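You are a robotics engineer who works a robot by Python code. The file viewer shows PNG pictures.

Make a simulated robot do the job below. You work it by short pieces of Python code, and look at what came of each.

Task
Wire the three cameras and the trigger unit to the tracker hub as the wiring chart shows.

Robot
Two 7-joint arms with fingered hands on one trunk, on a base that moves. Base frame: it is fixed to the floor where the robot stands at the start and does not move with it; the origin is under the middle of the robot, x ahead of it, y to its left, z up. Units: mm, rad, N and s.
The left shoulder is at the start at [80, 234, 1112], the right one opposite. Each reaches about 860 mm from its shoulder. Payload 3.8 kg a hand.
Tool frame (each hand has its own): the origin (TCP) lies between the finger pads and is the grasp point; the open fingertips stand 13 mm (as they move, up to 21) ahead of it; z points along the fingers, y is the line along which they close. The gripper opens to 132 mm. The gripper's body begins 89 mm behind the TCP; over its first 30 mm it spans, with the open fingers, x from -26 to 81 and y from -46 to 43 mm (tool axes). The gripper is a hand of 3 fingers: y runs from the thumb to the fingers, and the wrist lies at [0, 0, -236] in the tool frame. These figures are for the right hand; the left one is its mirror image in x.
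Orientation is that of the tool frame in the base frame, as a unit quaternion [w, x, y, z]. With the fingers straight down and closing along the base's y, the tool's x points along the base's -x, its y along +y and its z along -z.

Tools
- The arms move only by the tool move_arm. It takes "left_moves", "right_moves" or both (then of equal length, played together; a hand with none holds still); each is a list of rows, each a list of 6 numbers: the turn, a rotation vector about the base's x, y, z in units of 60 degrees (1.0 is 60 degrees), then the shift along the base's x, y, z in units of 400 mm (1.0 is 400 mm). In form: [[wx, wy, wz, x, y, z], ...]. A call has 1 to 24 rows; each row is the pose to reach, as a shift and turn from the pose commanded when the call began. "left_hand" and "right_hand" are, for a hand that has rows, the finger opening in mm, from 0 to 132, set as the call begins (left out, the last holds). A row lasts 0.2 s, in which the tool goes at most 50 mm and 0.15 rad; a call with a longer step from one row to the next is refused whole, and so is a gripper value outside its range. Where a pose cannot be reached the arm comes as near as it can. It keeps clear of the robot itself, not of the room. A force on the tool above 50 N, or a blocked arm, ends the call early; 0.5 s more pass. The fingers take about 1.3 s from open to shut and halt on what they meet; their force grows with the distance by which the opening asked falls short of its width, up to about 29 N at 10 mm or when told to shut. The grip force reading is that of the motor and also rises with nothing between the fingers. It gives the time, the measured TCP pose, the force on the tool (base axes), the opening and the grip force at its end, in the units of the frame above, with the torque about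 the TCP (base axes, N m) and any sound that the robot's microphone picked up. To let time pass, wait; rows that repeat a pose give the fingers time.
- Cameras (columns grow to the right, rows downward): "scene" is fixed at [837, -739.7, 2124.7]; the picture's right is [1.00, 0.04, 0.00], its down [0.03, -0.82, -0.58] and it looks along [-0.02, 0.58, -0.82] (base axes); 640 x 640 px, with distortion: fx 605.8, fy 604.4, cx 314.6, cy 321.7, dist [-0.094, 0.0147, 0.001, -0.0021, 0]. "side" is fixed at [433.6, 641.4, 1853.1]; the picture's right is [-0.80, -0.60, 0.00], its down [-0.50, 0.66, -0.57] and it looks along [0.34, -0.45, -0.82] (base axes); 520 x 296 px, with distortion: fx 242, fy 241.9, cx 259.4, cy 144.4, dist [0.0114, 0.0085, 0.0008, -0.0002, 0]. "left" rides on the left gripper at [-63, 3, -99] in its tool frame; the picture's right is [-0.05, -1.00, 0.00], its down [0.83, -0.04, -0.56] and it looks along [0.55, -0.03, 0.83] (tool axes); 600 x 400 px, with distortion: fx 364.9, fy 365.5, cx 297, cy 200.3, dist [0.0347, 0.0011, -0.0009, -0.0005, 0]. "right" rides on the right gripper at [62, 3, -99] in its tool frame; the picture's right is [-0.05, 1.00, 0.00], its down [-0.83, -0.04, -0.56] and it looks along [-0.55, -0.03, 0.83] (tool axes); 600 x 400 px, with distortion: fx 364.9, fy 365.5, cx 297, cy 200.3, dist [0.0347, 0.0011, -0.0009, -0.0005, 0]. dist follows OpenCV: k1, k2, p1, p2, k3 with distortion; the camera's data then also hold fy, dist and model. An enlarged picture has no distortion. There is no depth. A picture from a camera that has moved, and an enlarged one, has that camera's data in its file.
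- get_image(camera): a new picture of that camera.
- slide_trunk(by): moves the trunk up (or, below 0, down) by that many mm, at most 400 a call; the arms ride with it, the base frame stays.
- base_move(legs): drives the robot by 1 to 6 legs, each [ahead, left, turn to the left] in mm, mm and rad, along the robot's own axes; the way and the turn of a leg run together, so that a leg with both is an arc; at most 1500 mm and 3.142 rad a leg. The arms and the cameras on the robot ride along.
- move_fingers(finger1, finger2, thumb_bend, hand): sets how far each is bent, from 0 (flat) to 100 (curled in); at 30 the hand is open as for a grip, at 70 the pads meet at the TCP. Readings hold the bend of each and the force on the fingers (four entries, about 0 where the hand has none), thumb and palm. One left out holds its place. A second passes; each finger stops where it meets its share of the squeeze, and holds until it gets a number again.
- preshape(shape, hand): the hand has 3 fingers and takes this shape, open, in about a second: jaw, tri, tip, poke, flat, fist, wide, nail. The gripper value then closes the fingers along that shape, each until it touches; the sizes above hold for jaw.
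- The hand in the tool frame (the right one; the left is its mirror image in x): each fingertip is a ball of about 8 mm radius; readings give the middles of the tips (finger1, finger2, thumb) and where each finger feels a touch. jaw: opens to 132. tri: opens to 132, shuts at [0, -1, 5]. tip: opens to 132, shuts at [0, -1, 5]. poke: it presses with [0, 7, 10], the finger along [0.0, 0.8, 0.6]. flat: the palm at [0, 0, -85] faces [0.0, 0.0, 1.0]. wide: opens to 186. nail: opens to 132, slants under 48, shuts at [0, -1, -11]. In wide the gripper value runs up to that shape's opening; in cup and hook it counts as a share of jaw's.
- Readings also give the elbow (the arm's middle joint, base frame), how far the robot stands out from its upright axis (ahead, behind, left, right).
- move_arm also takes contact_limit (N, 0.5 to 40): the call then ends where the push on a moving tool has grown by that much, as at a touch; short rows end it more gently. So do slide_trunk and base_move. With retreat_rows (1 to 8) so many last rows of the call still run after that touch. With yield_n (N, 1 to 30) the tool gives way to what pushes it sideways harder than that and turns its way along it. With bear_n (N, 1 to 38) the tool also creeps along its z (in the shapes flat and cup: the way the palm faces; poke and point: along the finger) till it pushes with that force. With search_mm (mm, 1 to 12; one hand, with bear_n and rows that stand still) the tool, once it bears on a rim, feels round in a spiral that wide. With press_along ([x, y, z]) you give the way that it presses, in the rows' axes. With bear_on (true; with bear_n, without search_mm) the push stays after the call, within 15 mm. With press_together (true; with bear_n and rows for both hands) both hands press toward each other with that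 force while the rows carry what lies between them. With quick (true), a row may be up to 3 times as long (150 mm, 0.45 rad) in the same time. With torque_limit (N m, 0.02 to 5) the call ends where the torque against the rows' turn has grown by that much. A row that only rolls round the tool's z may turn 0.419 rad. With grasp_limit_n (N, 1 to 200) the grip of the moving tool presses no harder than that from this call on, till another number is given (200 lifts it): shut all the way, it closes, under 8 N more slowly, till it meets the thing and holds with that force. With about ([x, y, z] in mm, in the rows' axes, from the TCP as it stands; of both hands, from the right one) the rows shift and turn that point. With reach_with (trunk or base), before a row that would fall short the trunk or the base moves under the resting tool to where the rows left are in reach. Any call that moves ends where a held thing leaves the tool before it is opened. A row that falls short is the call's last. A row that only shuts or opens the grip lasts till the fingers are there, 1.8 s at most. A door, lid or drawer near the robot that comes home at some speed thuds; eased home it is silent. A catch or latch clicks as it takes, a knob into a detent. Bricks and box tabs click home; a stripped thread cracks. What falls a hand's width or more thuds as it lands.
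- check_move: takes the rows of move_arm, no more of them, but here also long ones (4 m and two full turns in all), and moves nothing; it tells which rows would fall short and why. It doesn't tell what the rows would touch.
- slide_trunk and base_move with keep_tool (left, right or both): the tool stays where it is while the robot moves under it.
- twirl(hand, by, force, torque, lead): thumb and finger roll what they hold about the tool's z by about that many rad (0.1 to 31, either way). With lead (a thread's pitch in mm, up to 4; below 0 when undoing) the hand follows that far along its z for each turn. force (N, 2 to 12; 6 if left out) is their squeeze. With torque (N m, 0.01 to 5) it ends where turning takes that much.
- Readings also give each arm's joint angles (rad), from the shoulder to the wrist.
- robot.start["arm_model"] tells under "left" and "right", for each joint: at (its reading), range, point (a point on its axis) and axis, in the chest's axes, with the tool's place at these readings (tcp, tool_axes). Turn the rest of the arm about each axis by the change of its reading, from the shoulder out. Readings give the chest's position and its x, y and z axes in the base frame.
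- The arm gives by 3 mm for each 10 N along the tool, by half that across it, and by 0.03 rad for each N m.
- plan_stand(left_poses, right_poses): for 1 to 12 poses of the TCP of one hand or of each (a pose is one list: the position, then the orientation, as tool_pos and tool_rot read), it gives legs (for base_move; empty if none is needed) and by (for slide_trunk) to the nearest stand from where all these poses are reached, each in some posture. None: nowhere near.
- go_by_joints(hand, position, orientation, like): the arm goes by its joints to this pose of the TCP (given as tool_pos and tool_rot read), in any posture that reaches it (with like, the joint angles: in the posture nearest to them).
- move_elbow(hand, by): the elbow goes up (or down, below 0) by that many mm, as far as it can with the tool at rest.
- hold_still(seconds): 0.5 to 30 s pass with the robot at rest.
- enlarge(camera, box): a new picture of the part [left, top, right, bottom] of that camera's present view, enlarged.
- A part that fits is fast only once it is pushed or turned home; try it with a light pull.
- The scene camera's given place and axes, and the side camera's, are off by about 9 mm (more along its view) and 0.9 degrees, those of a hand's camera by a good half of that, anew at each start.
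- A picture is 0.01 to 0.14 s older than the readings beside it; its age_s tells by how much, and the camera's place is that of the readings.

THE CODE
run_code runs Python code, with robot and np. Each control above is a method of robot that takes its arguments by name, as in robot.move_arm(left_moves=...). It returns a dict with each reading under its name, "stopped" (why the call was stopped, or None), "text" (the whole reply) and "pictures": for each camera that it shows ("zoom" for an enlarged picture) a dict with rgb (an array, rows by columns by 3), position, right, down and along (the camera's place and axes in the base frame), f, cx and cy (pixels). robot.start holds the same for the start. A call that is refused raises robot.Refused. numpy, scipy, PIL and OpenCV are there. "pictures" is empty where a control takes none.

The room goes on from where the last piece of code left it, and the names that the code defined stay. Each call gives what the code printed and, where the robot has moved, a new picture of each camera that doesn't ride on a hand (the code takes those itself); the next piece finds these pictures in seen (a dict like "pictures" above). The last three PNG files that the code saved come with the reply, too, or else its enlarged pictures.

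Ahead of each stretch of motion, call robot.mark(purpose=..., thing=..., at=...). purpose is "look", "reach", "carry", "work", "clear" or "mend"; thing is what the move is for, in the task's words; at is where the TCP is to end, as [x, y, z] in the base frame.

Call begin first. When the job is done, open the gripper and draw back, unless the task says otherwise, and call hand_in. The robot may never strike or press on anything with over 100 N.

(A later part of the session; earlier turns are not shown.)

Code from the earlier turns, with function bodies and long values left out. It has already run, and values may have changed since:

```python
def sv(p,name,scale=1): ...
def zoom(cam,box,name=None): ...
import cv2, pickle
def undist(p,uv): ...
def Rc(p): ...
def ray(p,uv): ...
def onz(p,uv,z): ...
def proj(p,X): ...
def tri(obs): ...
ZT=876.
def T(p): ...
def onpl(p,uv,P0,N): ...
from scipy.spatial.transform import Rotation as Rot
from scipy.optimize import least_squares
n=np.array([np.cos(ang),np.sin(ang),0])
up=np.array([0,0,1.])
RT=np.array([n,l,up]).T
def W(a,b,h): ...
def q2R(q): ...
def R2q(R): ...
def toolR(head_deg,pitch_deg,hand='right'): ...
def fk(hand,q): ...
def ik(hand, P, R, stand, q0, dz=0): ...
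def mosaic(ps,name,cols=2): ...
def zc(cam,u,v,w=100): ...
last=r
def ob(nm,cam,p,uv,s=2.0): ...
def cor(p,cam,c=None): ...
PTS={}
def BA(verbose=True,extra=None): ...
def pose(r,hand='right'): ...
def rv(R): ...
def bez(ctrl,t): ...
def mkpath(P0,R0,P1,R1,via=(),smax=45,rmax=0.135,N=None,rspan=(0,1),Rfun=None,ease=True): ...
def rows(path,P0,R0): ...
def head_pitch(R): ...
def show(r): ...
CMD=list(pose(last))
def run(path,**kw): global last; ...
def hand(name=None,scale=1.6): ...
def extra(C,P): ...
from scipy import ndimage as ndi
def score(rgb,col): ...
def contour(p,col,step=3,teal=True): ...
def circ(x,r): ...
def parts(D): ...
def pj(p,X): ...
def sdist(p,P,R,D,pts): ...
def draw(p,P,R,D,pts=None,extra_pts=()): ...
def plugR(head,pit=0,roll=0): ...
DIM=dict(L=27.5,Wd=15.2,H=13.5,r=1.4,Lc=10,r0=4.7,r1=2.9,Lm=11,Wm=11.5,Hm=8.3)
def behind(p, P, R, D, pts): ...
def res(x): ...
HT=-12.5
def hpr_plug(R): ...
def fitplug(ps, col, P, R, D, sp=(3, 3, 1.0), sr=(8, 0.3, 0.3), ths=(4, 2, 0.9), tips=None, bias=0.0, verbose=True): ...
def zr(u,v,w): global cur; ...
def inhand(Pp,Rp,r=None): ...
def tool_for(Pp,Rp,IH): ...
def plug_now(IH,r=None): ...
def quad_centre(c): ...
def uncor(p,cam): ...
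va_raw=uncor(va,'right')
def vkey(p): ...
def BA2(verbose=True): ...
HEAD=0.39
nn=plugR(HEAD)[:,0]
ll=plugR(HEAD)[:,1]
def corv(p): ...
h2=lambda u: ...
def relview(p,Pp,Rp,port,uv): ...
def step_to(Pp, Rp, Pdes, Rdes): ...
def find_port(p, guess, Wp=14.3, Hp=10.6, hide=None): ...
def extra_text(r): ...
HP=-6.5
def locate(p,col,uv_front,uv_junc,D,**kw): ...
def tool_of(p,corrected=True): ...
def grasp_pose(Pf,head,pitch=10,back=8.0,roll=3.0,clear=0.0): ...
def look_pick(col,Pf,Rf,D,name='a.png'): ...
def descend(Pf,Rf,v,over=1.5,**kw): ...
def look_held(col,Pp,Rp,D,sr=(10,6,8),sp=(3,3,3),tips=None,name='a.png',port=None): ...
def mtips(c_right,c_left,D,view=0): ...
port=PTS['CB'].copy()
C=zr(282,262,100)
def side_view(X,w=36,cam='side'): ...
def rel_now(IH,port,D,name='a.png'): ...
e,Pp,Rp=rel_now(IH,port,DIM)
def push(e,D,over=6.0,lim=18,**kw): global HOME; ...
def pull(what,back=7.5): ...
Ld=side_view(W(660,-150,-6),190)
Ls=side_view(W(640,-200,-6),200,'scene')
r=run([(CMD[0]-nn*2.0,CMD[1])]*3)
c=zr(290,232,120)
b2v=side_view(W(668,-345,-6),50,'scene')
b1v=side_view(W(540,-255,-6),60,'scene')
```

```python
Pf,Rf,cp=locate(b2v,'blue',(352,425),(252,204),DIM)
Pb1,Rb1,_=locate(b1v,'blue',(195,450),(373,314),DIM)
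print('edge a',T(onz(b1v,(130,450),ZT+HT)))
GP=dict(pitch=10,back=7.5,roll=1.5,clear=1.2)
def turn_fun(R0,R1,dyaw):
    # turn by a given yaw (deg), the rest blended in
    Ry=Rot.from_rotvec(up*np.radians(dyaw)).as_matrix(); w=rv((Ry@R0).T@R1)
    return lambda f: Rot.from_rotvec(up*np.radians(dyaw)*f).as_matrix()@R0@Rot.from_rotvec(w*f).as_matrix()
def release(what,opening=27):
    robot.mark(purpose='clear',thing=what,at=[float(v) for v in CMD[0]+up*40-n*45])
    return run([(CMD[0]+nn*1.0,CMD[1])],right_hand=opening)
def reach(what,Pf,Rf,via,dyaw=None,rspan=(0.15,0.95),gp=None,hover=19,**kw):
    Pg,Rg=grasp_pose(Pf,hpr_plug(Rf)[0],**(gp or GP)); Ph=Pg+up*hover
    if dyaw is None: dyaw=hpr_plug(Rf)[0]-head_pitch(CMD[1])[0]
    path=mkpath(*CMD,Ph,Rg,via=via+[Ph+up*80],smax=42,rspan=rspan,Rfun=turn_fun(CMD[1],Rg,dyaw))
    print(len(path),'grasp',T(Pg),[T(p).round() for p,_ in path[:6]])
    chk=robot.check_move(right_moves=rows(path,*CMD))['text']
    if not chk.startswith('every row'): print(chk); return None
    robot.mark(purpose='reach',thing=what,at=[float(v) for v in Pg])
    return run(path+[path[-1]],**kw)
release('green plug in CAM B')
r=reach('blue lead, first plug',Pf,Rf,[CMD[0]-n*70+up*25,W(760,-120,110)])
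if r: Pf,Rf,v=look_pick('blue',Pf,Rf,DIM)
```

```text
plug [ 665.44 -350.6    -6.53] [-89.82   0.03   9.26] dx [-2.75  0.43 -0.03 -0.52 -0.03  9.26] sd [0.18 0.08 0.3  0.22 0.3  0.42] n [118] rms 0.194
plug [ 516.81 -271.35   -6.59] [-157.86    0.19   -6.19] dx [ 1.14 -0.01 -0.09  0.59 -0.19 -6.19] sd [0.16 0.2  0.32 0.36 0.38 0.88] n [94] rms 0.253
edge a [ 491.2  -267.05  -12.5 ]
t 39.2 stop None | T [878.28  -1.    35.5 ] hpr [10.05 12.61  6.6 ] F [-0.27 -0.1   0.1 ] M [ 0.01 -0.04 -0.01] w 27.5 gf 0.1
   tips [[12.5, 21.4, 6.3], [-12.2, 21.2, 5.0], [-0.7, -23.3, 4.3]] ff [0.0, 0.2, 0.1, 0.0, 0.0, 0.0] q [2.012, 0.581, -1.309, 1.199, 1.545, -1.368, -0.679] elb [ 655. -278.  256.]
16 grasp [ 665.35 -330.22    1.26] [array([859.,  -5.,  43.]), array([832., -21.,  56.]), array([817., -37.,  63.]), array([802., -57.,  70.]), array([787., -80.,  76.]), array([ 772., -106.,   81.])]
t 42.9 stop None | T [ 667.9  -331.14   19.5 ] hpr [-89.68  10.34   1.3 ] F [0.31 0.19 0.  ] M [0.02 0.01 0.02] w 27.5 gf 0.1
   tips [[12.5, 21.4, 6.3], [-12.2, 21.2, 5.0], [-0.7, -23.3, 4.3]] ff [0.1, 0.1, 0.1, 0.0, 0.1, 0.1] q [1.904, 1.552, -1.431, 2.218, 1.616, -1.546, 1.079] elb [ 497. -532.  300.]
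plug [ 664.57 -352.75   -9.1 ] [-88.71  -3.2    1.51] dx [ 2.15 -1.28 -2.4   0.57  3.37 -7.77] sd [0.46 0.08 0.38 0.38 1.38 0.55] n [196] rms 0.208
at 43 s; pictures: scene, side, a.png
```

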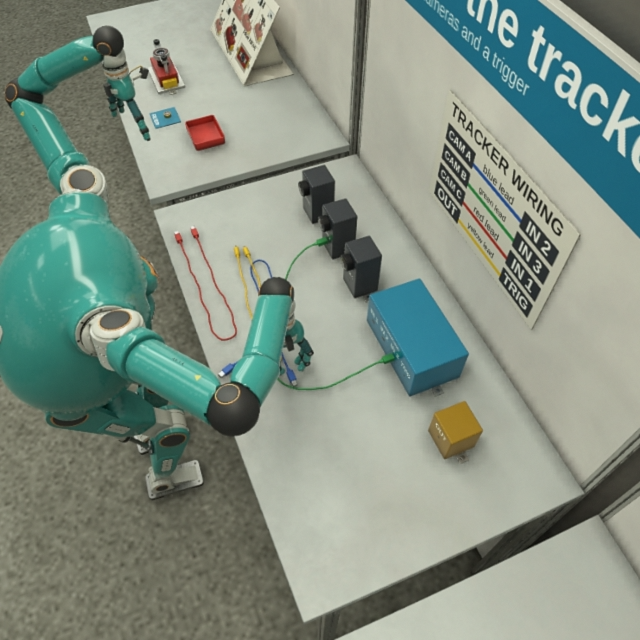

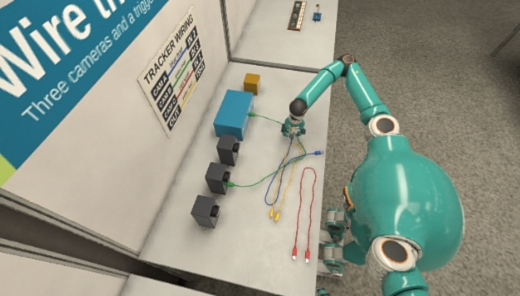

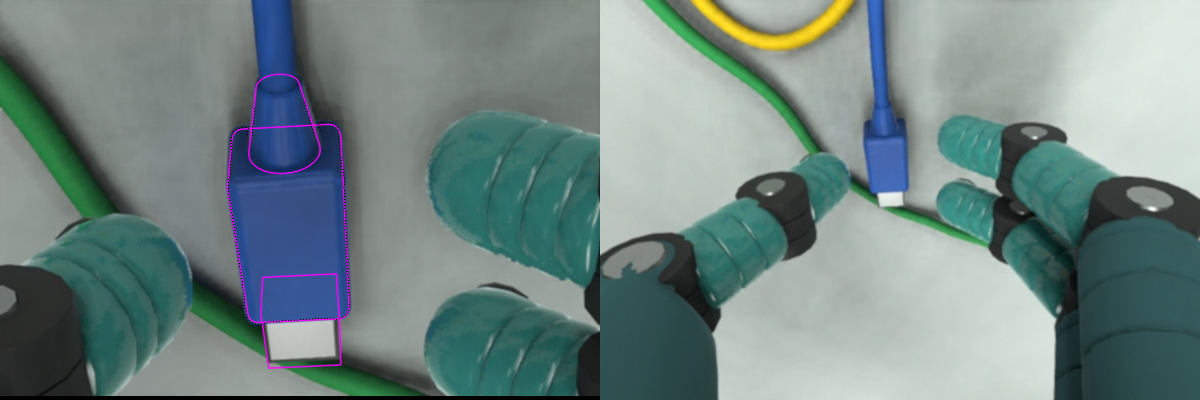

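```python
def soft(r): return np.sign(r)*np.sqrt(2*(np.sqrt(1+r*r)-1))
def fitplug(ps,col,P,R,D,sp=(3,3,1.0),sr=(8,0.3,0.3),ths=(4,2,0.9),tips=None,sb=0.1,verbose=True):
    x=np.zeros(7); allp=[contour(p,col) for p in ps]
    def PR(x): return P+R@x[:3], R@Rot.from_euler('ZYX',np.radians(x[3:6])).as_matrix()
    scs=[p['f']/((P-p['position'])@p['along']) for p in ps]
    for th in ths:
        Pc,Rc_=PR(x); cps=[]
        for p,pts,sc in zip(ps,allp,scs):
            pts=behind(p,Pc,Rc_,D,pts); cps.append(pts[np.abs(sdist(p,Pc,Rc_,D,pts))<th*sc])
        def res(x):
            Pc,Rc_=PR(x); out=[]
            for p,pts,sc in zip(ps,cps,scs):
                if len(pts): out+=list(soft((sdist(p,Pc,Rc_,D,pts)/sc-x[6])/0.15)*0.4)
            for i,X,uv,sg in (tips or []): out+=list((pj(ps[i],Pc+Rc_@np.array(X))[0]-uv)/sg)
            return np.r_[out,x[:3]/np.array(sp),x[3:6]/np.array(sr),x[6]/sb]
        s=least_squares(res,x+1e-3); x=s.x
    Pc,Rc_=PR(x); sd=np.sqrt(np.diag(np.linalg.inv(s.jac.T@s.jac)))
    if verbose: print('plug',T(Pc),hpr_plug(Rc_),'dx',x,'sd',sd[:6],'n',[len(c) for c in cps],'mad',np.round(np.median(np.abs(sdist(ps[0],Pc,Rc_,D,cps[0])/scs[0]-x[6])),3))
    return Pc,Rc_,cps
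def flat(P,R):
    P=P.copy(); P[2]=ZT+HP; return P,plugR(hpr_plug(R)[0])
Pf,Rf,cp=fitplug([v],'blue',*flat(Pf,Rf),DIM,sp=(4,4,0.5),sr=(8,0.5,0.5),sb=0.3)
Ps,Rs,cs=fitplug([b2v],'blue',*flat(Pf,Rf),DIM,sp=(4,4,0.3),sr=(8,0.3,0.3),sb=0.3)
mosaic([draw(v,Pf,Rf,DIM,cp[0]),draw(b2v,Ps,Rs,DIM,cs[0])[130:526,:600]],'a.png')
```

```text
plug [ 664.45 -351.49   -6.99] [-89.11  -0.58  -0.18] dx [-1.26 -0.09 -0.49 -0.4   0.58 -0.18 -0.16] sd [0.37 0.1  0.46 0.23 0.47 0.42] n [197] mad 0.131
plug [ 665.89 -351.46   -6.5 ] [-87.66   0.     0.08] dx [-0.01  1.43 -0.    1.45 -0.    0.08 -0.64] sd [0.22 0.12 0.3  0.32 0.3  0.3 ] n [89] mad 0.132
at 43 s; pictures: a.png
```

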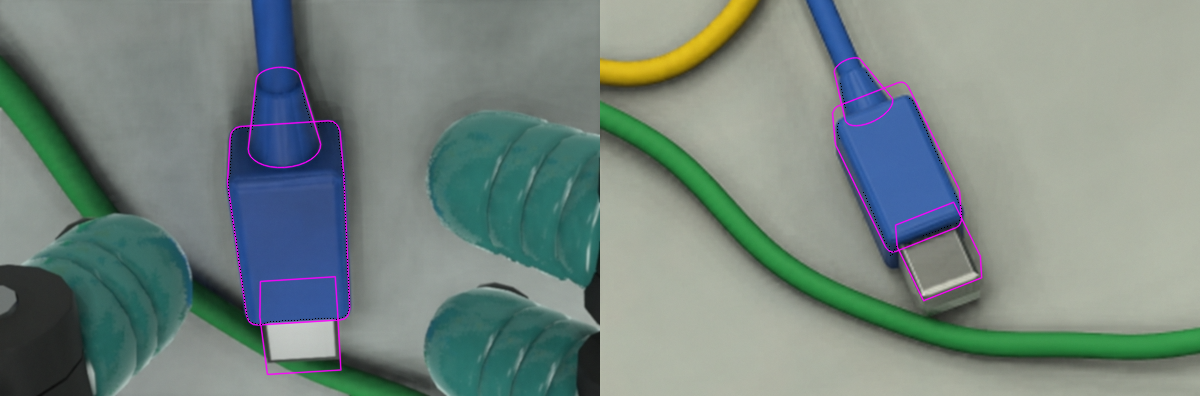

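```python
Pq,Rq,cp=fitplug([v],'blue',Pf,Rf,DIM,sp=(4,4,2),sr=(8,5,2),sb=0.1,tips=mtips((266,361.5),(339,357.5),DIM))
A=zr(287,175,110); B=zr(284,120,110)
u=side_view(Pq,24)
mosaic([draw(A,Pq,Rq,DIM),draw(B,Pq,Rq,DIM),draw(b2v,Pq,Rq,DIM)[130:526,:600],A],'a.png')
```

```text
plug [ 664.39 -351.97   -8.3 ] [-89.22  -4.18  -0.32] dx [ 0.49 -0.07 -1.3  -0.11  3.61 -0.13 -0.05] sd [0.7  0.07 0.77 0.14 0.72 0.55] n [196] mad 0.086
at 43 s; pictures: a.png
```

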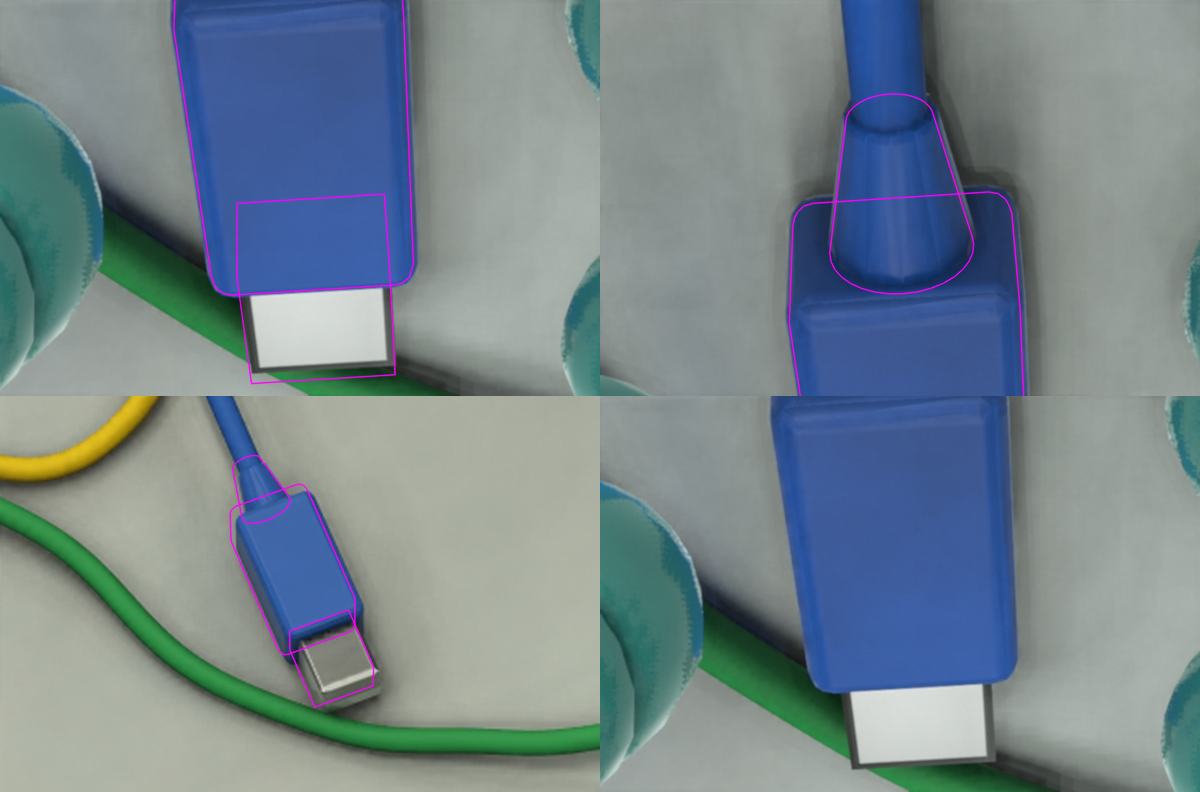

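```python
def descend(Pf,Rf,gp=None):
    Pg,Rg=grasp_pose(Pf,hpr_plug(Rf)[0],**(gp or GP)); d=Pg-CMD[0]; dxy=np.array([d[0],d[1],0]); dz=-d[2]
    path=[(CMD[0]+dxy*min(1,(i+1)/2)-up*z,Rg) for i,z in enumerate([dz*0.25,dz*0.5,dz*0.75,dz-1.5,dz])]
    r=run(path,contact_limit=2.5); CMD[1]=Rg
    return r
def check_straddle(col,Pf,Rf,D,name='a.png'):
    v=zr(290,170,220); P2,R2,cp=fitplug([v],col,Pf,Rf,D,sp=(3,3,0.7),sr=(3,1,1)); Pt,Rt=tool_of(v); Rh=plugR(hpr_plug(R2)[0])
    tp=np.array([Rh.T@(Pt+Rt@np.array(t)-P2) for t in [(12,22,5.4),(-12,22,5.4),(0,-23,3.8)]]); print('tips in plug frame',tp.tolist() and tp.round(1).tolist(),'centre',(tp[:2,1].mean()+tp[2,1])/2)
    mosaic([draw(v,P2,R2,D,cp[0])],name,1); return P2,R2,tp
print('tool by picture',T(tool_of(v)[0]))
r=descend(Pq,Rq)
Pf2,Rf2,tp=check_straddle('blue',Pq,Rq,DIM)
```

```text
tool by picture [ 668.01 -327.88   18.67]
t 44.4 stop None | T [ 665.96 -332.23    1.1 ] hpr [-88.99  10.48   1.45] F [ 1.11 -0.95  0.8 ] M [ 0.03 -0.06 -0.02] w 27.5 gf 0.1
   tips [[11.3, 22.6, 5.3], [-12.2, 21.2, 5.0], [-0.7, -23.3, 4.3]] ff [1.2, 0.0, 0.0, 0.1, 0.0, 0.0] q [1.862, 1.55, -1.447, 2.232, 1.567, -1.506, 1.084] elb [ 497. -532.  294.]
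   right_touch [[16.4, 20.8, 14.9], None, None]
plug [ 663.97 -353.16   -7.85] [-88.95  -4.27  -0.32] dx [ 1.15 -0.43  0.53  0.27  0.08 -0.03  0.04] sd [0.58 0.09 0.5  0.23 0.69 0.54] n [212] mad 0.064
tips in plug frame [[-34.3, 24.2, 2.0], [-10.7, 24.1, 6.3], [-22.8, -20.9, 4.5]] centre 1.6459471550937455
at 44 s; pictures: scene, side, a.png
```

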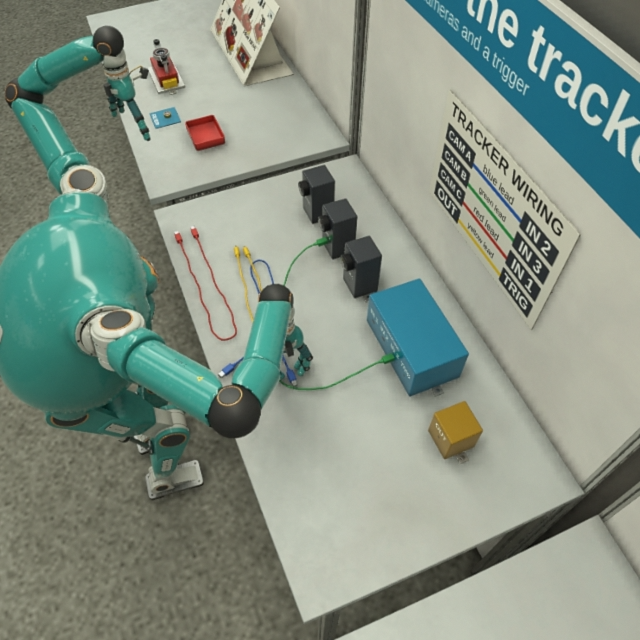

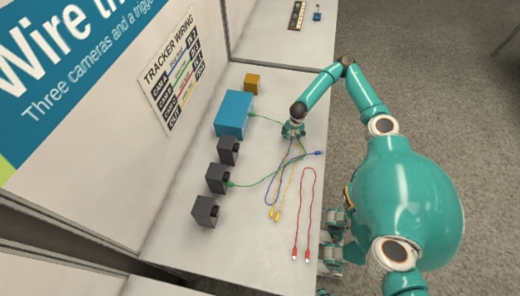

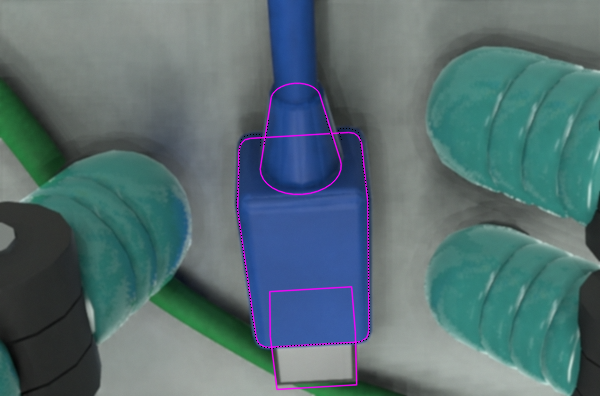

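```python
def descend(Pf,Rf,v,gp=None):
    Pg,Rg=grasp_pose(Pf,hpr_plug(Rf)[0],**(gp or GP)); Rh=plugR(hpr_plug(Rf)[0])
    d=Pg-tool_of(v)[0]+Rh@np.array([1.3,1.1,0]); dxy=np.array([d[0],d[1],0]); dz=CMD[0][2]-Pg[2]; print('shift',dxy@RT,dz)
    path=[(CMD[0]+dxy*min(1,(i+1)/2)-up*z,Rg) for i,z in enumerate([dz*0.25,dz*0.5,dz*0.75,dz-1.5,dz])]
    r=run(path,contact_limit=2.5); CMD[1]=Rg
    return r
def trim(Rf2,tp,back=7.7,dz=0.3):
    Rh=plugR(hpr_plug(Rf2)[0]); s=np.array([-back-tp[1,0],-(tp[:2,1].mean()+tp[2,1])/2,dz]); print('trim',s)
    return run([(CMD[0]+Rh@s,CMD[1])])
trim(Rf2,tp)
r=run([(CMD[0],CMD[1])],right_hand=4,grasp_limit_n=15)
Pp,Rp,IH,_,A,B=look_held('blue',Pf2,Rf2,DIM)
```

```text
trim [ 2.95 -1.65  0.3 ]
t 45.0 stop None | T [ 663.68 -334.6     1.1 ] hpr [-88.99  10.48   1.45] F [0.24 0.77 0.1 ] M [-0.01 -0.02 -0.02] w 27.5 gf 0.0
   tips [[11.7, 20.6, 5.7], [-12.2, 21.2, 5.0], [-0.7, -23.3, 4.3]] ff [0.1, 0.0, 0.0, 0.0, 0.1, 0.0] q [1.859, 1.562, -1.445, 2.239, 1.567, -1.504, 1.079] elb [ 491. -533.  291.]
t 46.3 stop None | T [ 663.63 -334.46    1.2 ] hpr [-88.99  10.48   1.45] F [-0.05  0.13 -0.8 ] M [ 0.02  0.02 -0.01] w 11.7 gf 13.0
   tips [[11.9, 12.9, 6.0], [-12.5, 13.0, 5.3], [0.2, -15.2, 3.7]] ff [5.6, 5.0, 0.1, 0.0, 10.5, 0.1] q [1.859, 1.562, -1.445, 2.239, 1.567, -1.504, 1.079] elb [ 492. -536.  295.]
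   right_touch [[9.6, 8.4, 5.9], [-11.9, 8.4, 4.3], [0.8, -8.2, 3.6]]
plug [ 662.34 -355.01   -9.73] [-90.19  -3.44  -2.56] dx [ 1.96 -1.66 -1.75 -1.24 -0.82 -2.14  0.02] sd [0.89 0.13 0.75 0.27 1.01 0.75] n [152, 189] mad 0.139
in hand [-20.47  -2.83  13.42] front ball [-10.51  17.17   6.97]
at 46 s; pictures: scene, side, a.png
```

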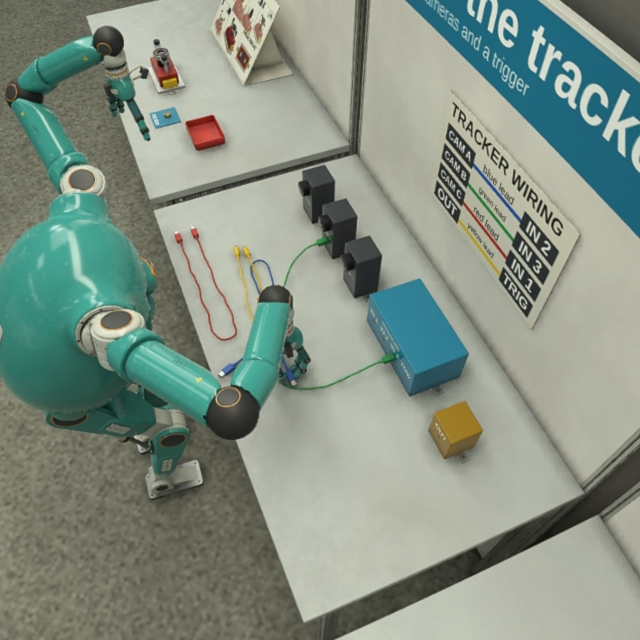

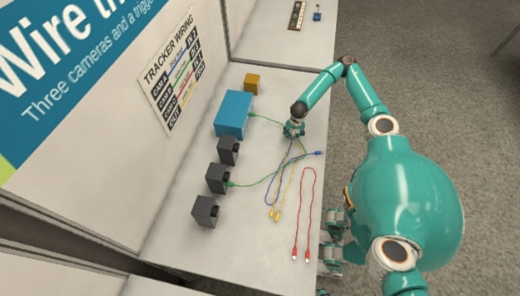

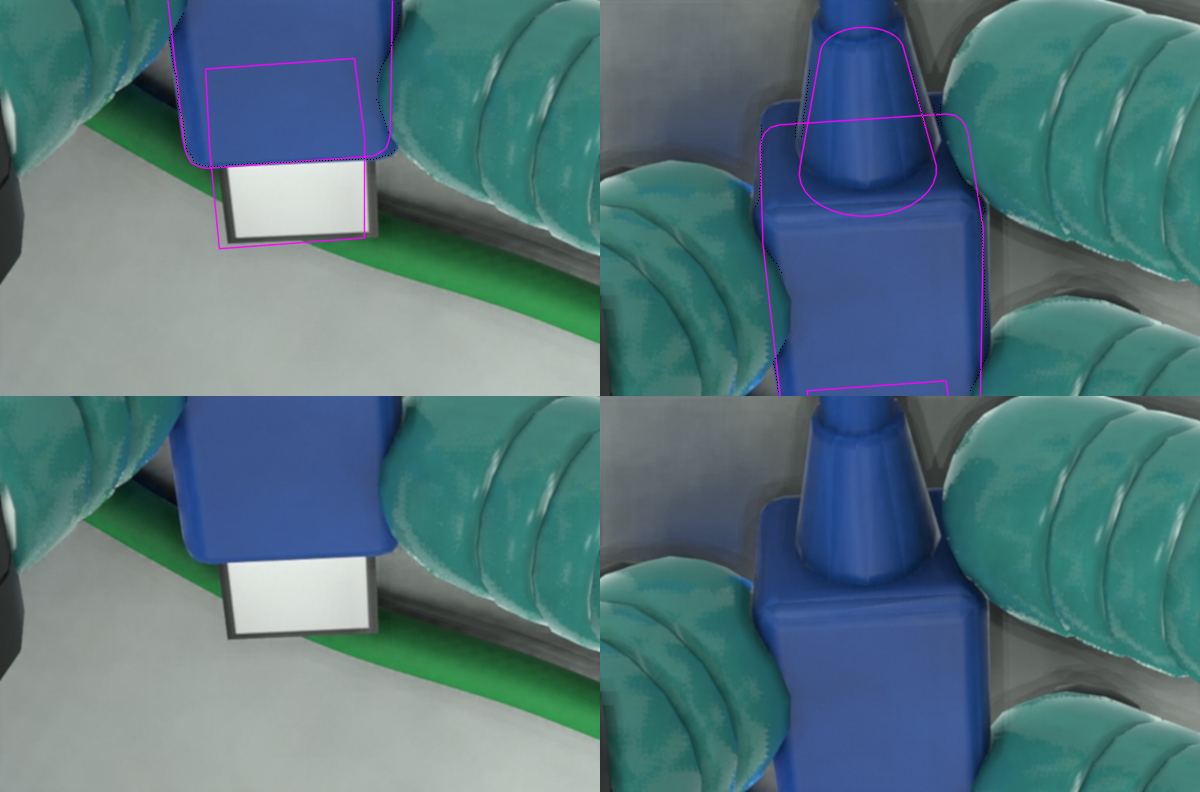

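```python
def contour(p,col,step=3,teal=True):
    s=score(p['rgb'],col); up4=cv2.resize(s.astype(np.float32),None,fx=2,fy=2,interpolation=cv2.INTER_LINEAR)
    cs,_=cv2.findContours((up4>0).astype(np.uint8),cv2.RETR_EXTERNAL,cv2.CHAIN_APPROX_NONE)
    cs=[c for c in cs if len(c)>150]
    if not cs: return np.zeros((0,2))
    pts=np.concatenate([c[::step*2,0,:] for c in cs]).astype(float)/2-0.25
    H,Wd=s.shape; ok=(pts[:,0]>3)&(pts[:,0]<Wd-4)&(pts[:,1]>3)&(pts[:,1]<H-4)
    if teal:
        x=ndi.gaussian_filter(np.asarray(p['rgb'],float),(1,1,0)); R,G,B=x[...,0],x[...,1],x[...,2]
        t=((G-R)>0.2*G)&((B-R)>0.17*G)&(G>=B-0.12*G)&(G-B<0.2*G)
        t=ndi.binary_opening(t,iterations=3); dist=ndi.distance_transform_edt(~t) if t.any() else np.full(t.shape,99.)
        ok&=dist[pts[:,1].round().astype(int).clip(0,H-1),pts[:,0].round().astype(int).clip(0,Wd-1)]>12
    return pts[ok]
def refit(col,Pp,Rp,D,A,B,tips,name='a.png',sr=(10,6,8),ths=(4,2.5,1.5,0.7)):
    Pp,Rp,cp=fitplug([A,B],col,Pp,Rp,D,sp=(3,3,3),sr=sr,tips=tips,ths=ths)
    Pt,Rt=tool_of(A); IH=(Rt.T@(Pp-Pt),Rt.T@Rp)
    print('in hand',IH[0],'front ball',IH[1].T@(np.array([-12,15,5.4])-IH[0]))
    mosaic([draw(A,Pp,Rp,D,cp[0]),draw(B,Pp,Rp,D,cp[1])],name)
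    return Pp,Rp,IH
Pp,Rp,IH=refit('blue',Pp,Rp,DIM,A,B,mtips((228,243),(378,237),DIM))
```

```text
plug [ 663.18 -352.43   -7.01] [-88.42  -0.7    1.19] dx [-2.74  0.72  2.6   1.65 -2.82  3.65  0.02] sd [0.56 0.04 0.48 0.09 0.53 0.39] n [104, 125] mad 0.06
in hand [-18.43  -1.87  10.3 ] front ball [-7.07 16.93  3.65]
at 46 s; pictures: a.png
```

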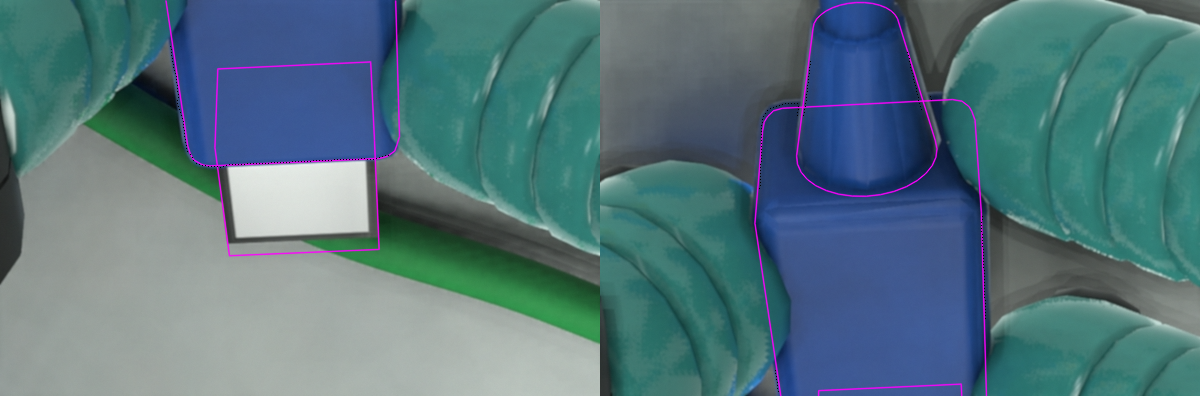

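```python
def carry(what,port,IH,D,via,Rd=None,gap=16,rspan=(0.1,0.9),dyaw=None,smax=32,rmax=0.12,**kw):
    Rd=plugR(HEAD) if Rd is None else Rd
    Pt1,Rt1=tool_for(port-nn*gap-Rd[:,0]*D['Lm'],Rd,IH); print('end',T(Pt1),np.round(head_pitch(Rt1),1))
    if dyaw is None: dyaw=head_pitch(Rt1)[0]-head_pitch(CMD[1])[0]
    path=mkpath(*CMD,Pt1,Rt1,via=via+[Pt1-n*55+up*12],smax=smax,rmax=rmax,rspan=rspan,Rfun=turn_fun(CMD[1],Rt1,dyaw))
    print(len(path),[T(p).round().tolist() for p,_ in path])
    if len(path)>23: print('too long'); return None
    chk=robot.check_move(right_moves=rows(path,*CMD))['text']
    if not chk.startswith('every row'): print(chk); return None
    robot.mark(purpose='carry',thing=what,at=[float(v) for v in tool_for(port,Rd,IH)[0]])
    return run(path+[path[-1]],**kw)
def look_port(col,IH,D,port):
    A=zr(292,238,130); B=zr(297,160,130); Pt,Rt=tool_of(A)
    Pp,Rp,cp=fitplug([A,B],col,Pt+Rt@IH[0],Rt@IH[1],D,sp=(2,2,2),sr=(6,4,5),ths=(3,1.5,0.7))
    pt,b=find_port(A,port); print('port match',np.round(b,2),'tip rel port',(Pp+Rp[:,0]*D['Lm']-pt)@plugR(HEAD))
    mosaic([draw(A,Pp,Rp,D,cp[0],extra_pts=[pt]),draw(B,Pp,Rp,D,cp[1]),A,side_view(port-n*15)],'a.png')
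    return Pp,Rp,pt,A,B
port=PTS['IN2'].copy()
r=carry('blue lead plug to IN 2',port,IH,DIM,[CMD[0]+up*70],Rd=plugR(HEAD+1,1,0))
if r: Pp,Rp,pt,A,B=look_port('blue',IH,DIM,port)
```

```text
end [ 851.87 -346.22   36.9 ] [ 0.8 12.   0.2]
16 [[664.0, -335.0, 15.0], [671.0, -335.0, 27.0], [678.0, -336.0, 34.0], [687.0, -337.0, 40.0], [698.0, -337.0, 44.0], [710.0, -338.0, 47.0], [723.0, -339.0, 49.0], [737.0, -340.0, 50.0], [752.0, -341.0, 50.0], [767.0, -342.0, 50.0], [782.0, -343.0, 48.0], [796.0, -344.0, 47.0], [811.0, -345.0, 45.0], [824.0, -346.0, 42.0], [841.0, -346.0, 39.0], [852.0, -346.0, 37.0]]
t 50.0 stop None | T [ 855.16 -346.21   35.4 ] hpr [ 0.83 12.58  0.46] F [-0.09  0.04 -0.8 ] M [ 0.03 -0.   -0.05] w 12.0 gf 10.3
   tips [[11.9, 12.9, 6.0], [-12.5, 13.0, 5.3], [0.2, -15.2, 3.7]] ff [4.8, 4.4, 0.0, 0.0, 9.4, 0.0] q [1.84, 1.356, -1.347, 1.576, 1.606, -1.332, -0.941] elb [ 544. -496.  280.]
   right_touch [[8.3, 8.3, 6.0], [-11.5, 7.1, 5.0], [0.4, -7.4, 4.2]]
plug [ 874.22 -348.6    30.64] [-2.81  1.89 -0.5 ] dx [-0.3  -1.11  1.01 -4.35 -0.29 -0.89  0.  ] sd [0.74 0.16 0.69 0.3  1.34 0.93] n [63, 115] mad 0.039
port match [91.68 -0.05  0.85] tip rel port [-13.88  -1.69  -0.67]
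at 50 s; pictures: scene, side, a.png
```

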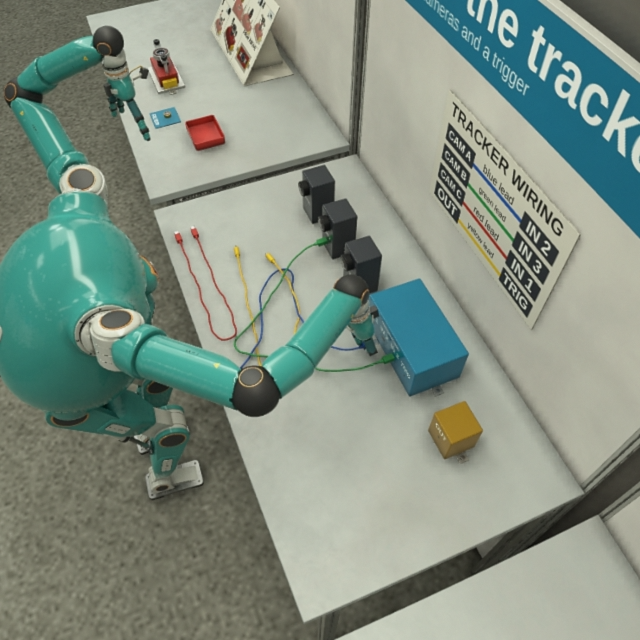

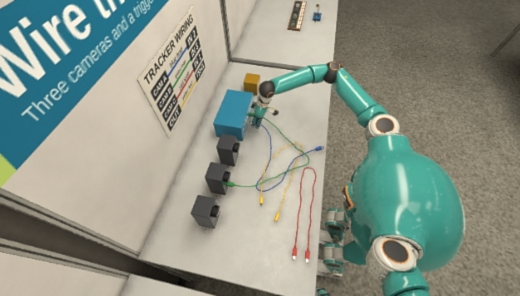

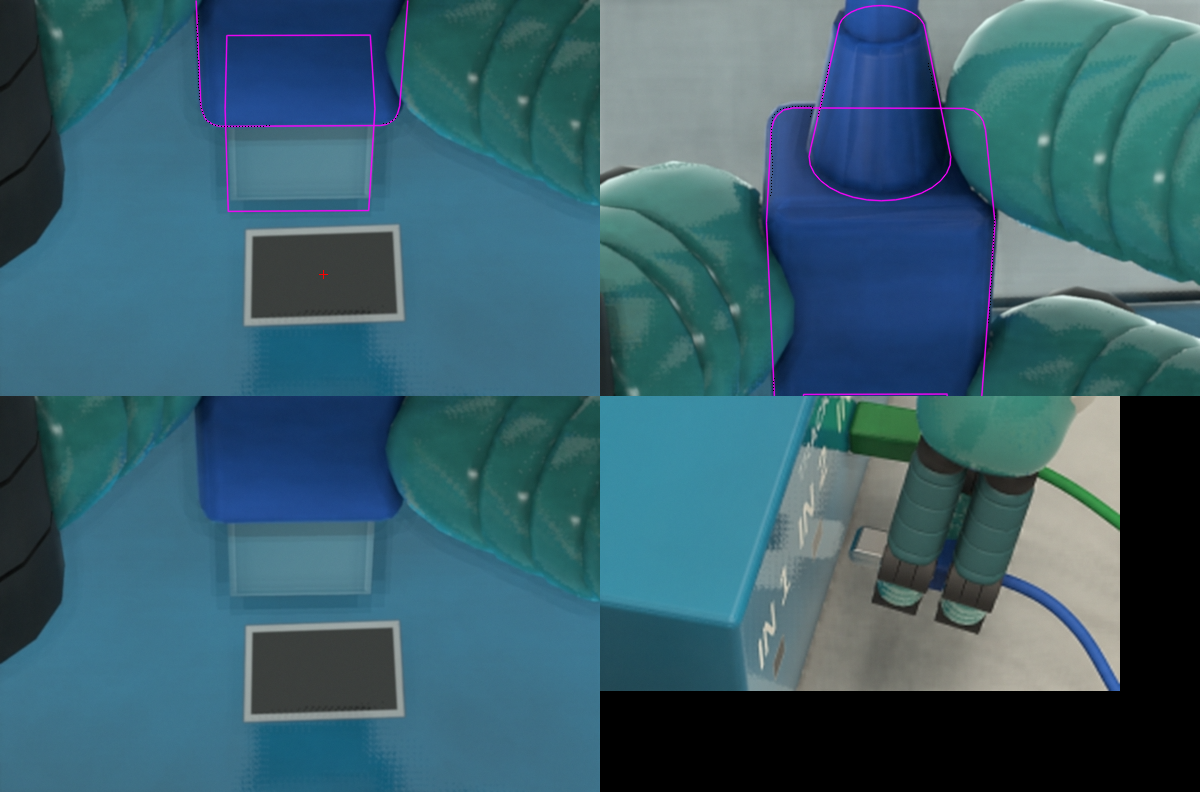

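```python
def fit_port(p,guess,sa=1.5,verbose=True):
    g0,b=find_port(p,guess); g=ndi.gaussian_filter(np.asarray(p['rgb'],float).min(2),0.8)
    w,h=13.65/2,9.8/2; obs=[]; s=np.linspace(-0.9,0.9,37); Rh=plugR(HEAD)
    for side,(nv,tv,half,ext) in enumerate([((0,1),(1,0),h,w),((0,-1),(1,0),h,w),((1,0),(0,1),w,h),((-1,0),(0,1),w,h)]):
        for t in np.linspace(-0.85,0.85,14):
            Q=np.outer(half+s,nv)+t*ext*np.array(tv); X=g0+np.outer(Q[:,0],ll)+np.outer(Q[:,1],up); uv=pj(p,X)
            if uv[:,1].max()>g.shape[0]-2 or uv[:,0].max()>g.shape[1]-2 or uv.min()<1: continue
            val=ndi.map_coordinates(g,[uv[:,1],uv[:,0]],order=1); k=val.argmax(); pk=val[k]
            lo,hi=val[:3].mean(),val[-3:].mean()
            if pk-max(lo,hi)<30: continue
            def cross(idx,level):
                for i,j in zip(idx[:-1],idx[1:]):
                    if val[j]<level: return s[i]+(s[j]-s[i])*(val[i]-level)/(val[i]-val[j])
            a_=cross(list(range(k,-1,-1)),(pk+lo)/2); b_=cross(list(range(k,37)),(pk+hi)/2)
            if a_ is None or b_ is None: continue
            c=(a_+b_)/2; Qc=(half+c)*np.array(nv)+t*ext*np.array(tv)
            obs.append((np.array(nv),half,pj(p,g0+Qc[0]*ll+Qc[1]*up)[0]))
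    def res(x):
        c=g0+Rh@x[:3]; out=[]
        for nv,half,uv in obs:
            q=(onpl(p,uv,c,nn)-c)@Rh; out.append((q[1:]@nv-half)/0.03)
        return np.r_[soft(np.array(out))*0.5,x[0]/sa]
    r=least_squares(res,np.zeros(3)+1e-3); sd=np.sqrt(np.diag(np.linalg.inv(r.jac.T@r.jac)))
    if verbose: print('port n',len(obs),'shift from map',(g0+Rh@r.x-guess)@Rh,'sd',sd)
    return g0+Rh@r.x
fit_port(corv(va_raw),PTS['IN3']); fit_port(C,PTS['CB'])
pt=fit_port(A,port)
Pp,Rp,IH=refit('blue',Pp,Rp,DIM,A,B,mtips((230,199.5),(372,198.5),DIM))
print('tip rel port',(Pp+Rp[:,0]*DIM['Lm']-pt)@plugR(HEAD))
```

```text
port n 56 shift from map [-0.11 -0.04  0.06] sd [0.18 0.02 0.13]
port n 56 shift from map [-0.42  0.03 -0.76] sd [0.17 0.03 0.12]
port n 56 shift from map [-0.47 -0.05  1.19] sd [0.17 0.01 0.12]
plug [ 873.81 -348.42   31.02] [-2.39  1.46 -0.06] dx [-0.4   0.16  0.39  0.42  0.43  0.45 -0.02] sd [0.55 0.04 0.52 0.1  0.58 0.45] n [63, 118] mad 0.099
in hand [-18.03  -2.79   8.8 ] front ball [-7.59 17.36  2.37]
tip rel port [-13.81  -1.41  -0.73]
at 50 s; pictures: a.png
```

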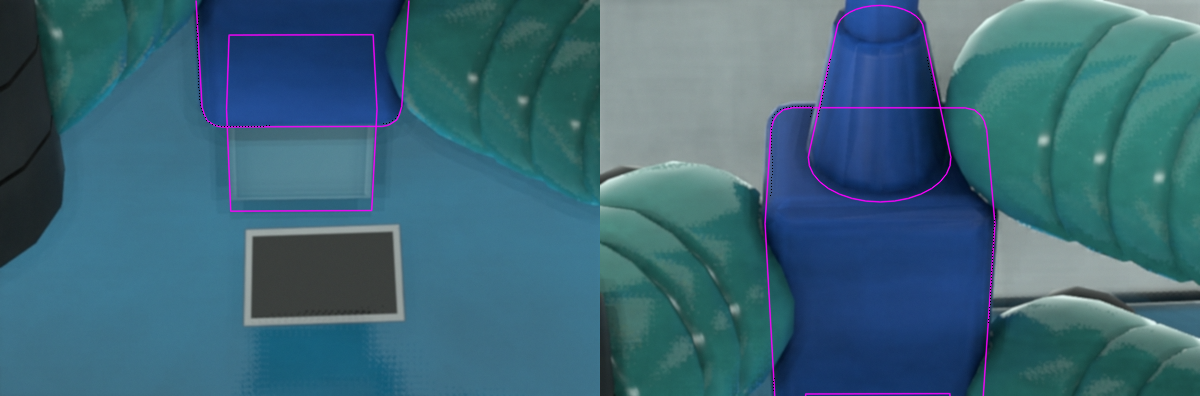

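```python
def to_mouth(what,Pp,Rp,pt,D,Rd,dz=0.0):
    robot.mark(purpose='work',thing=what,at=[float(v) for v in tool_for(pt,Rd,IH)[0]])
    P1,R1=step_to(Pp,Rp,pt-nn*4-Rd[:,0]*D['Lm']+up*dz,Rd)
    return run(mkpath(*CMD,P1,R1,N=3)+[(P1,R1)],contact_limit=5)
def rel_now(IH,port,D,name='a.png'):
    A=zr(292,232,120); Pt,Rt=tool_of(A); Pp,Rp=Pt+Rt@IH[0],Rt@IH[1]
    pt=fit_port(A,port); e=(Pp+Rp[:,0]*D['Lm']-pt)@plugR(HEAD)
    print('tip rel port',e,'plug hpr',hpr_plug(Rp))
    mosaic([draw(A,Pp,Rp,D,extra_pts=[pt]),side_view(port-n*15)],name)
    return e,Pp,Rp
to_mouth('blue lead plug into IN 2',Pp,Rp,pt,DIM,plugR(HEAD+0.7,1,0),dz=0.2)
e,Pp,Rp=rel_now(IH,port,DIM)
```

```text
t 51.3 stop None | T [ 863.36 -346.32   36.3 ] hpr [ 4.6  12.19  0.39] F [-0.15  0.4  -0.1 ] M [-0.01 -0.04 -0.03] w 12.1 gf 11.1
   tips [[11.9, 12.9, 6.0], [-12.5, 13.0, 5.3], [0.2, -15.2, 3.7]] ff [4.7, 4.3, 0.0, 0.1, 9.3, 0.0] q [1.841, 1.33, -1.339, 1.52, 1.621, -1.342, -1.035] elb [ 552. -496.  277.]
   right_touch [[7.9, 8.9, 5.1], [-10.9, 7.2, 5.5], [0.0, -8.1, 4.2]]
port n 38 shift from map [-0.36  1.37  0.63] sd [0.22 0.01 0.16]
tip rel port [-5.3   1.64  0.81] plug hpr [ 1.15  0.95 -0.14]
at 51 s; pictures: scene, side, a.png
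```

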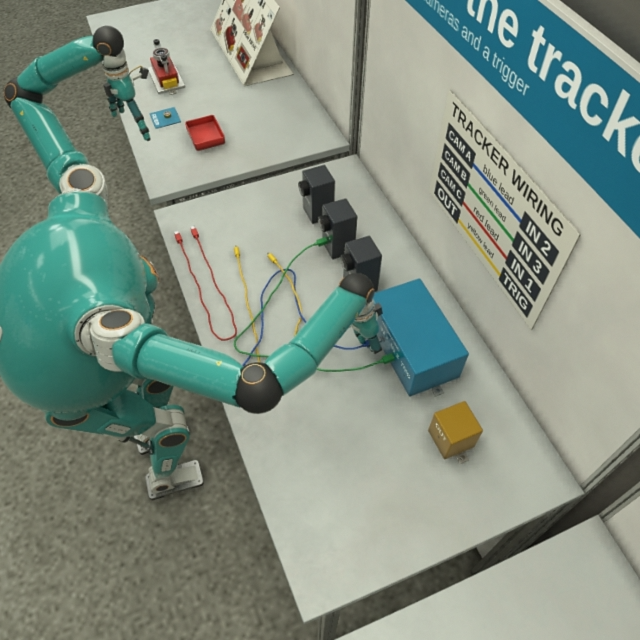

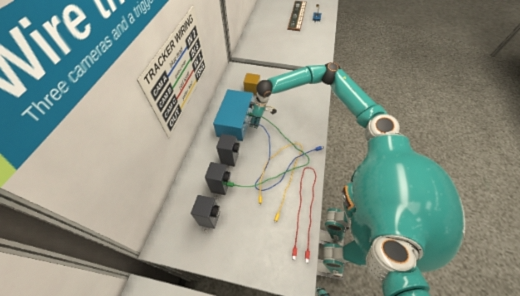

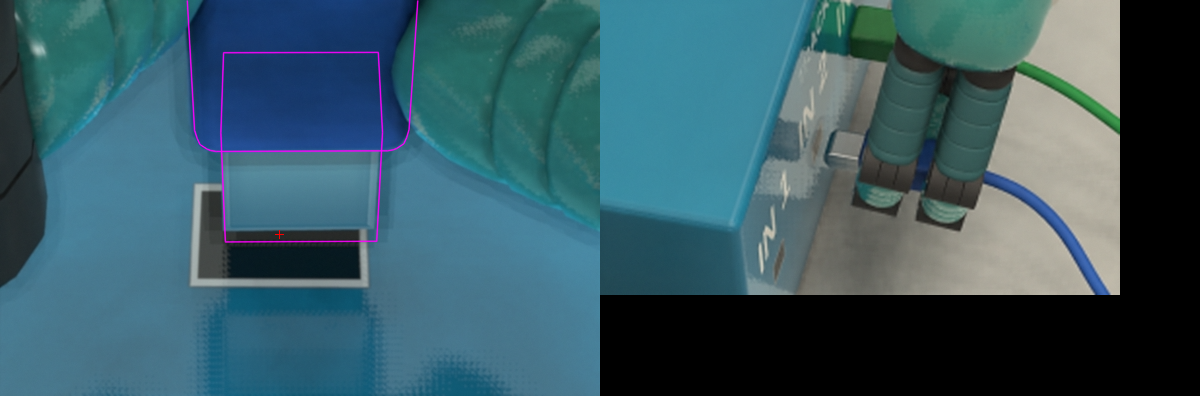

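```python
def creep(e,gap=2.2):
    P1=CMD[0]-ll*e[1]-up*e[2]+nn*max(0,-e[0]-gap)
    return run([((CMD[0]+P1)/2,CMD[1]),(P1,CMD[1]),(P1,CMD[1])],contact_limit=5)
creep(e-np.array([0,0,0.3]))
e,Pp,Rp=rel_now(IH,port,DIM,'b.png')
if abs(e[1])<0.8 and abs(e[2])<1.0:
    r=push(e*np.array([1,0.7,0.5]),DIM)
    mosaic([zr(290,232,120),side_view(port-n*15)],'a.png')
```

```text
t 52.2 stop None | T [ 865.82 -347.67   37.8 ] hpr [ 4.6  12.19  0.39] F [-1.12 -0.04 -0.8 ] M [-0.02 -0.02 -0.03] w 12.1 gf 10.5
   tips [[11.9, 12.9, 6.0], [-12.5, 13.0, 5.3], [0.2, -15.2, 3.7]] ff [4.8, 4.2, 0.0, 0.0, 9.2, 0.0] q [1.84, 1.326, -1.337, 1.506, 1.621, -1.342, -1.045] elb [ 550. -491.  276.]
   right_touch [[7.6, 7.9, 5.5], [-11.4, 6.7, 5.2], [0.4, -8.7, 4.4]]
port n 35 shift from map [-0.52  0.68  1.48] sd [0.27 0.02 0.21]
tip rel port [-2.84 -0.69  0.89] plug hpr [ 1.13  0.96 -0.16]
t 54.3 stop None | T [ 881.39 -346.31   37.1 ] hpr [ 4.38 11.62  0.44] F [-12.31   0.24   2.  ] M [0.06 0.04 0.02] w 12.1 gf 14.6
   tips [[11.9, 12.9, 6.0], [-12.5, 13.0, 5.3], [-0.5, -14.1, 3.0]] ff [10.7, 6.7, 0.0, 0.1, 15.3, 0.1] q [1.874, 1.272, -1.377, 1.407, 1.646, -1.344, -1.093] elb [ 564. -479.  274.]
   right_touch [[9.0, 9.0, 6.2], [-10.1, 6.9, 4.0], [0.2, -8.2, 4.3]]
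   heard snap
['heard: snap']
at 55 s; pictures: scene, side, b.png, a.png
```

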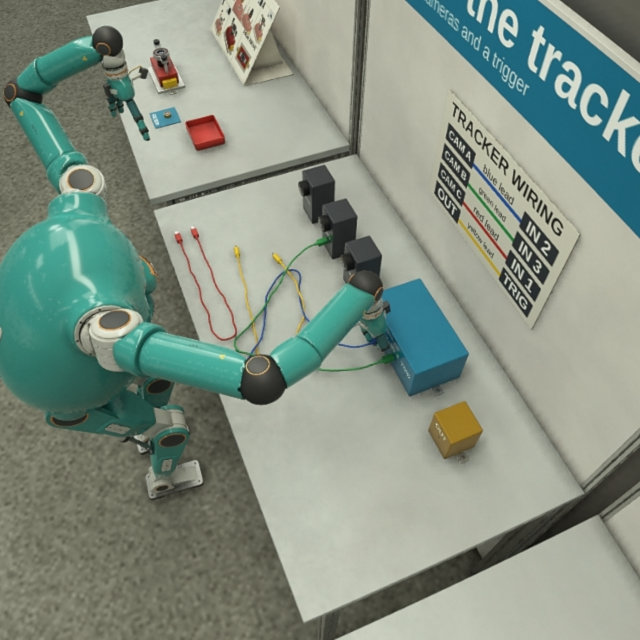

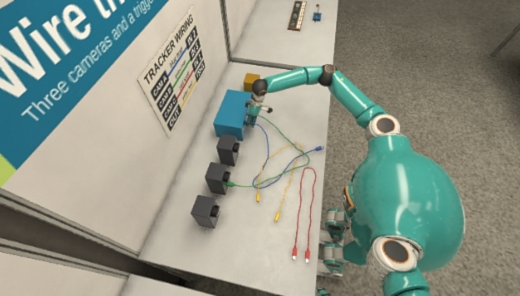

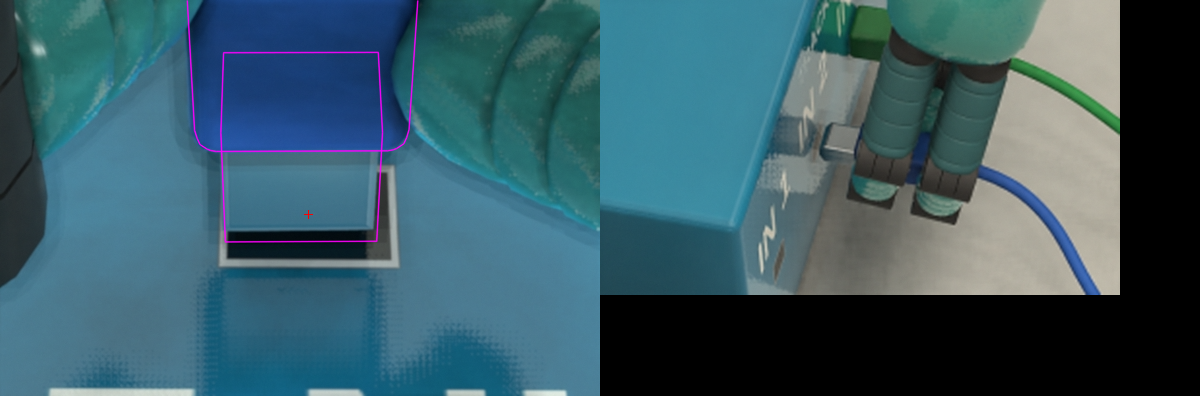

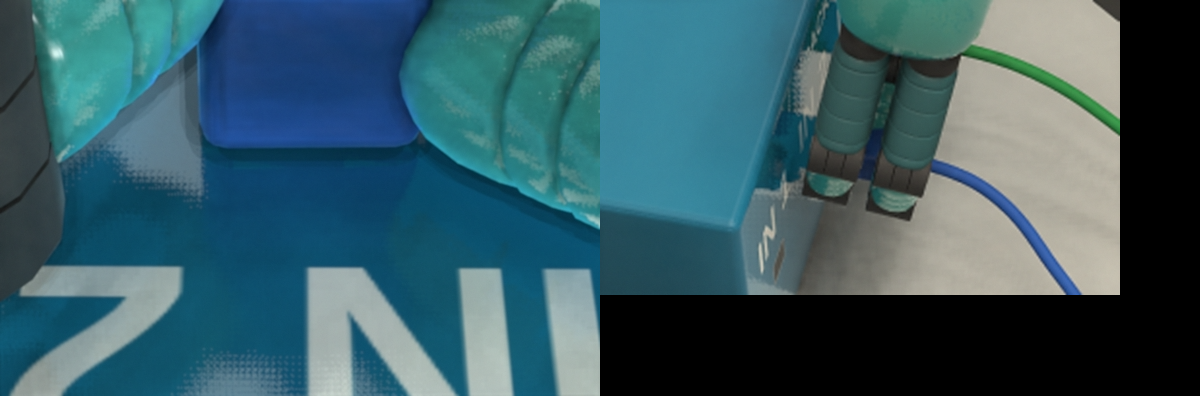

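```python
def pull(what,target=3.5,k=2.1):
    F=-np.array(last.get('right_mean force',last['right_ft_force']))@nn; back=(F+target)/k
    robot.mark(purpose='work',thing='light pull on '+what,at=[float(v) for v in pose(last)[0]])
    c0=CMD[0].copy()
    r=run([(c0-nn*s,CMD[1]) for s in (back*0.5,back,back,back)]); print('back',back,extra_text(r),'mean',np.array(r['right_mean force'])@RT)
    return r
pull('blue plug in IN 2')
b1d=side_view(W(515,-285,-6),45)
mosaic([zr(290,232,120),b1d],'b.png')
Ld=side_view(W(660,-150,-6),190); sv(Ld,'a.png',2.2)
```

```text
t 55.6 stop None | T [ 880.45 -347.64   37.4 ] hpr [ 4.38 12.2   0.41] F [1.03 1.29 0.3 ] M [ 0.01 -0.    0.02] w 12.5 gf 10.5
   tips [[11.9, 12.9, 6.0], [-12.5, 13.0, 5.3], [-0.5, -14.1, 3.0]] ff [5.4, 4.8, 0.0, 0.0, 9.1, 0.0] q [1.871, 1.288, -1.374, 1.433, 1.637, -1.333, -1.08] elb [ 563. -485.  276.]
   right_touch [[7.8, 8.1, 6.4], [-11.0, 6.8, 5.6], [-0.9, -7.6, 4.1]]
back 7.529738666335485 [] mean [1.05 1.18 0.14]
at 56 s; pictures: scene, side, b.png, a.png
```

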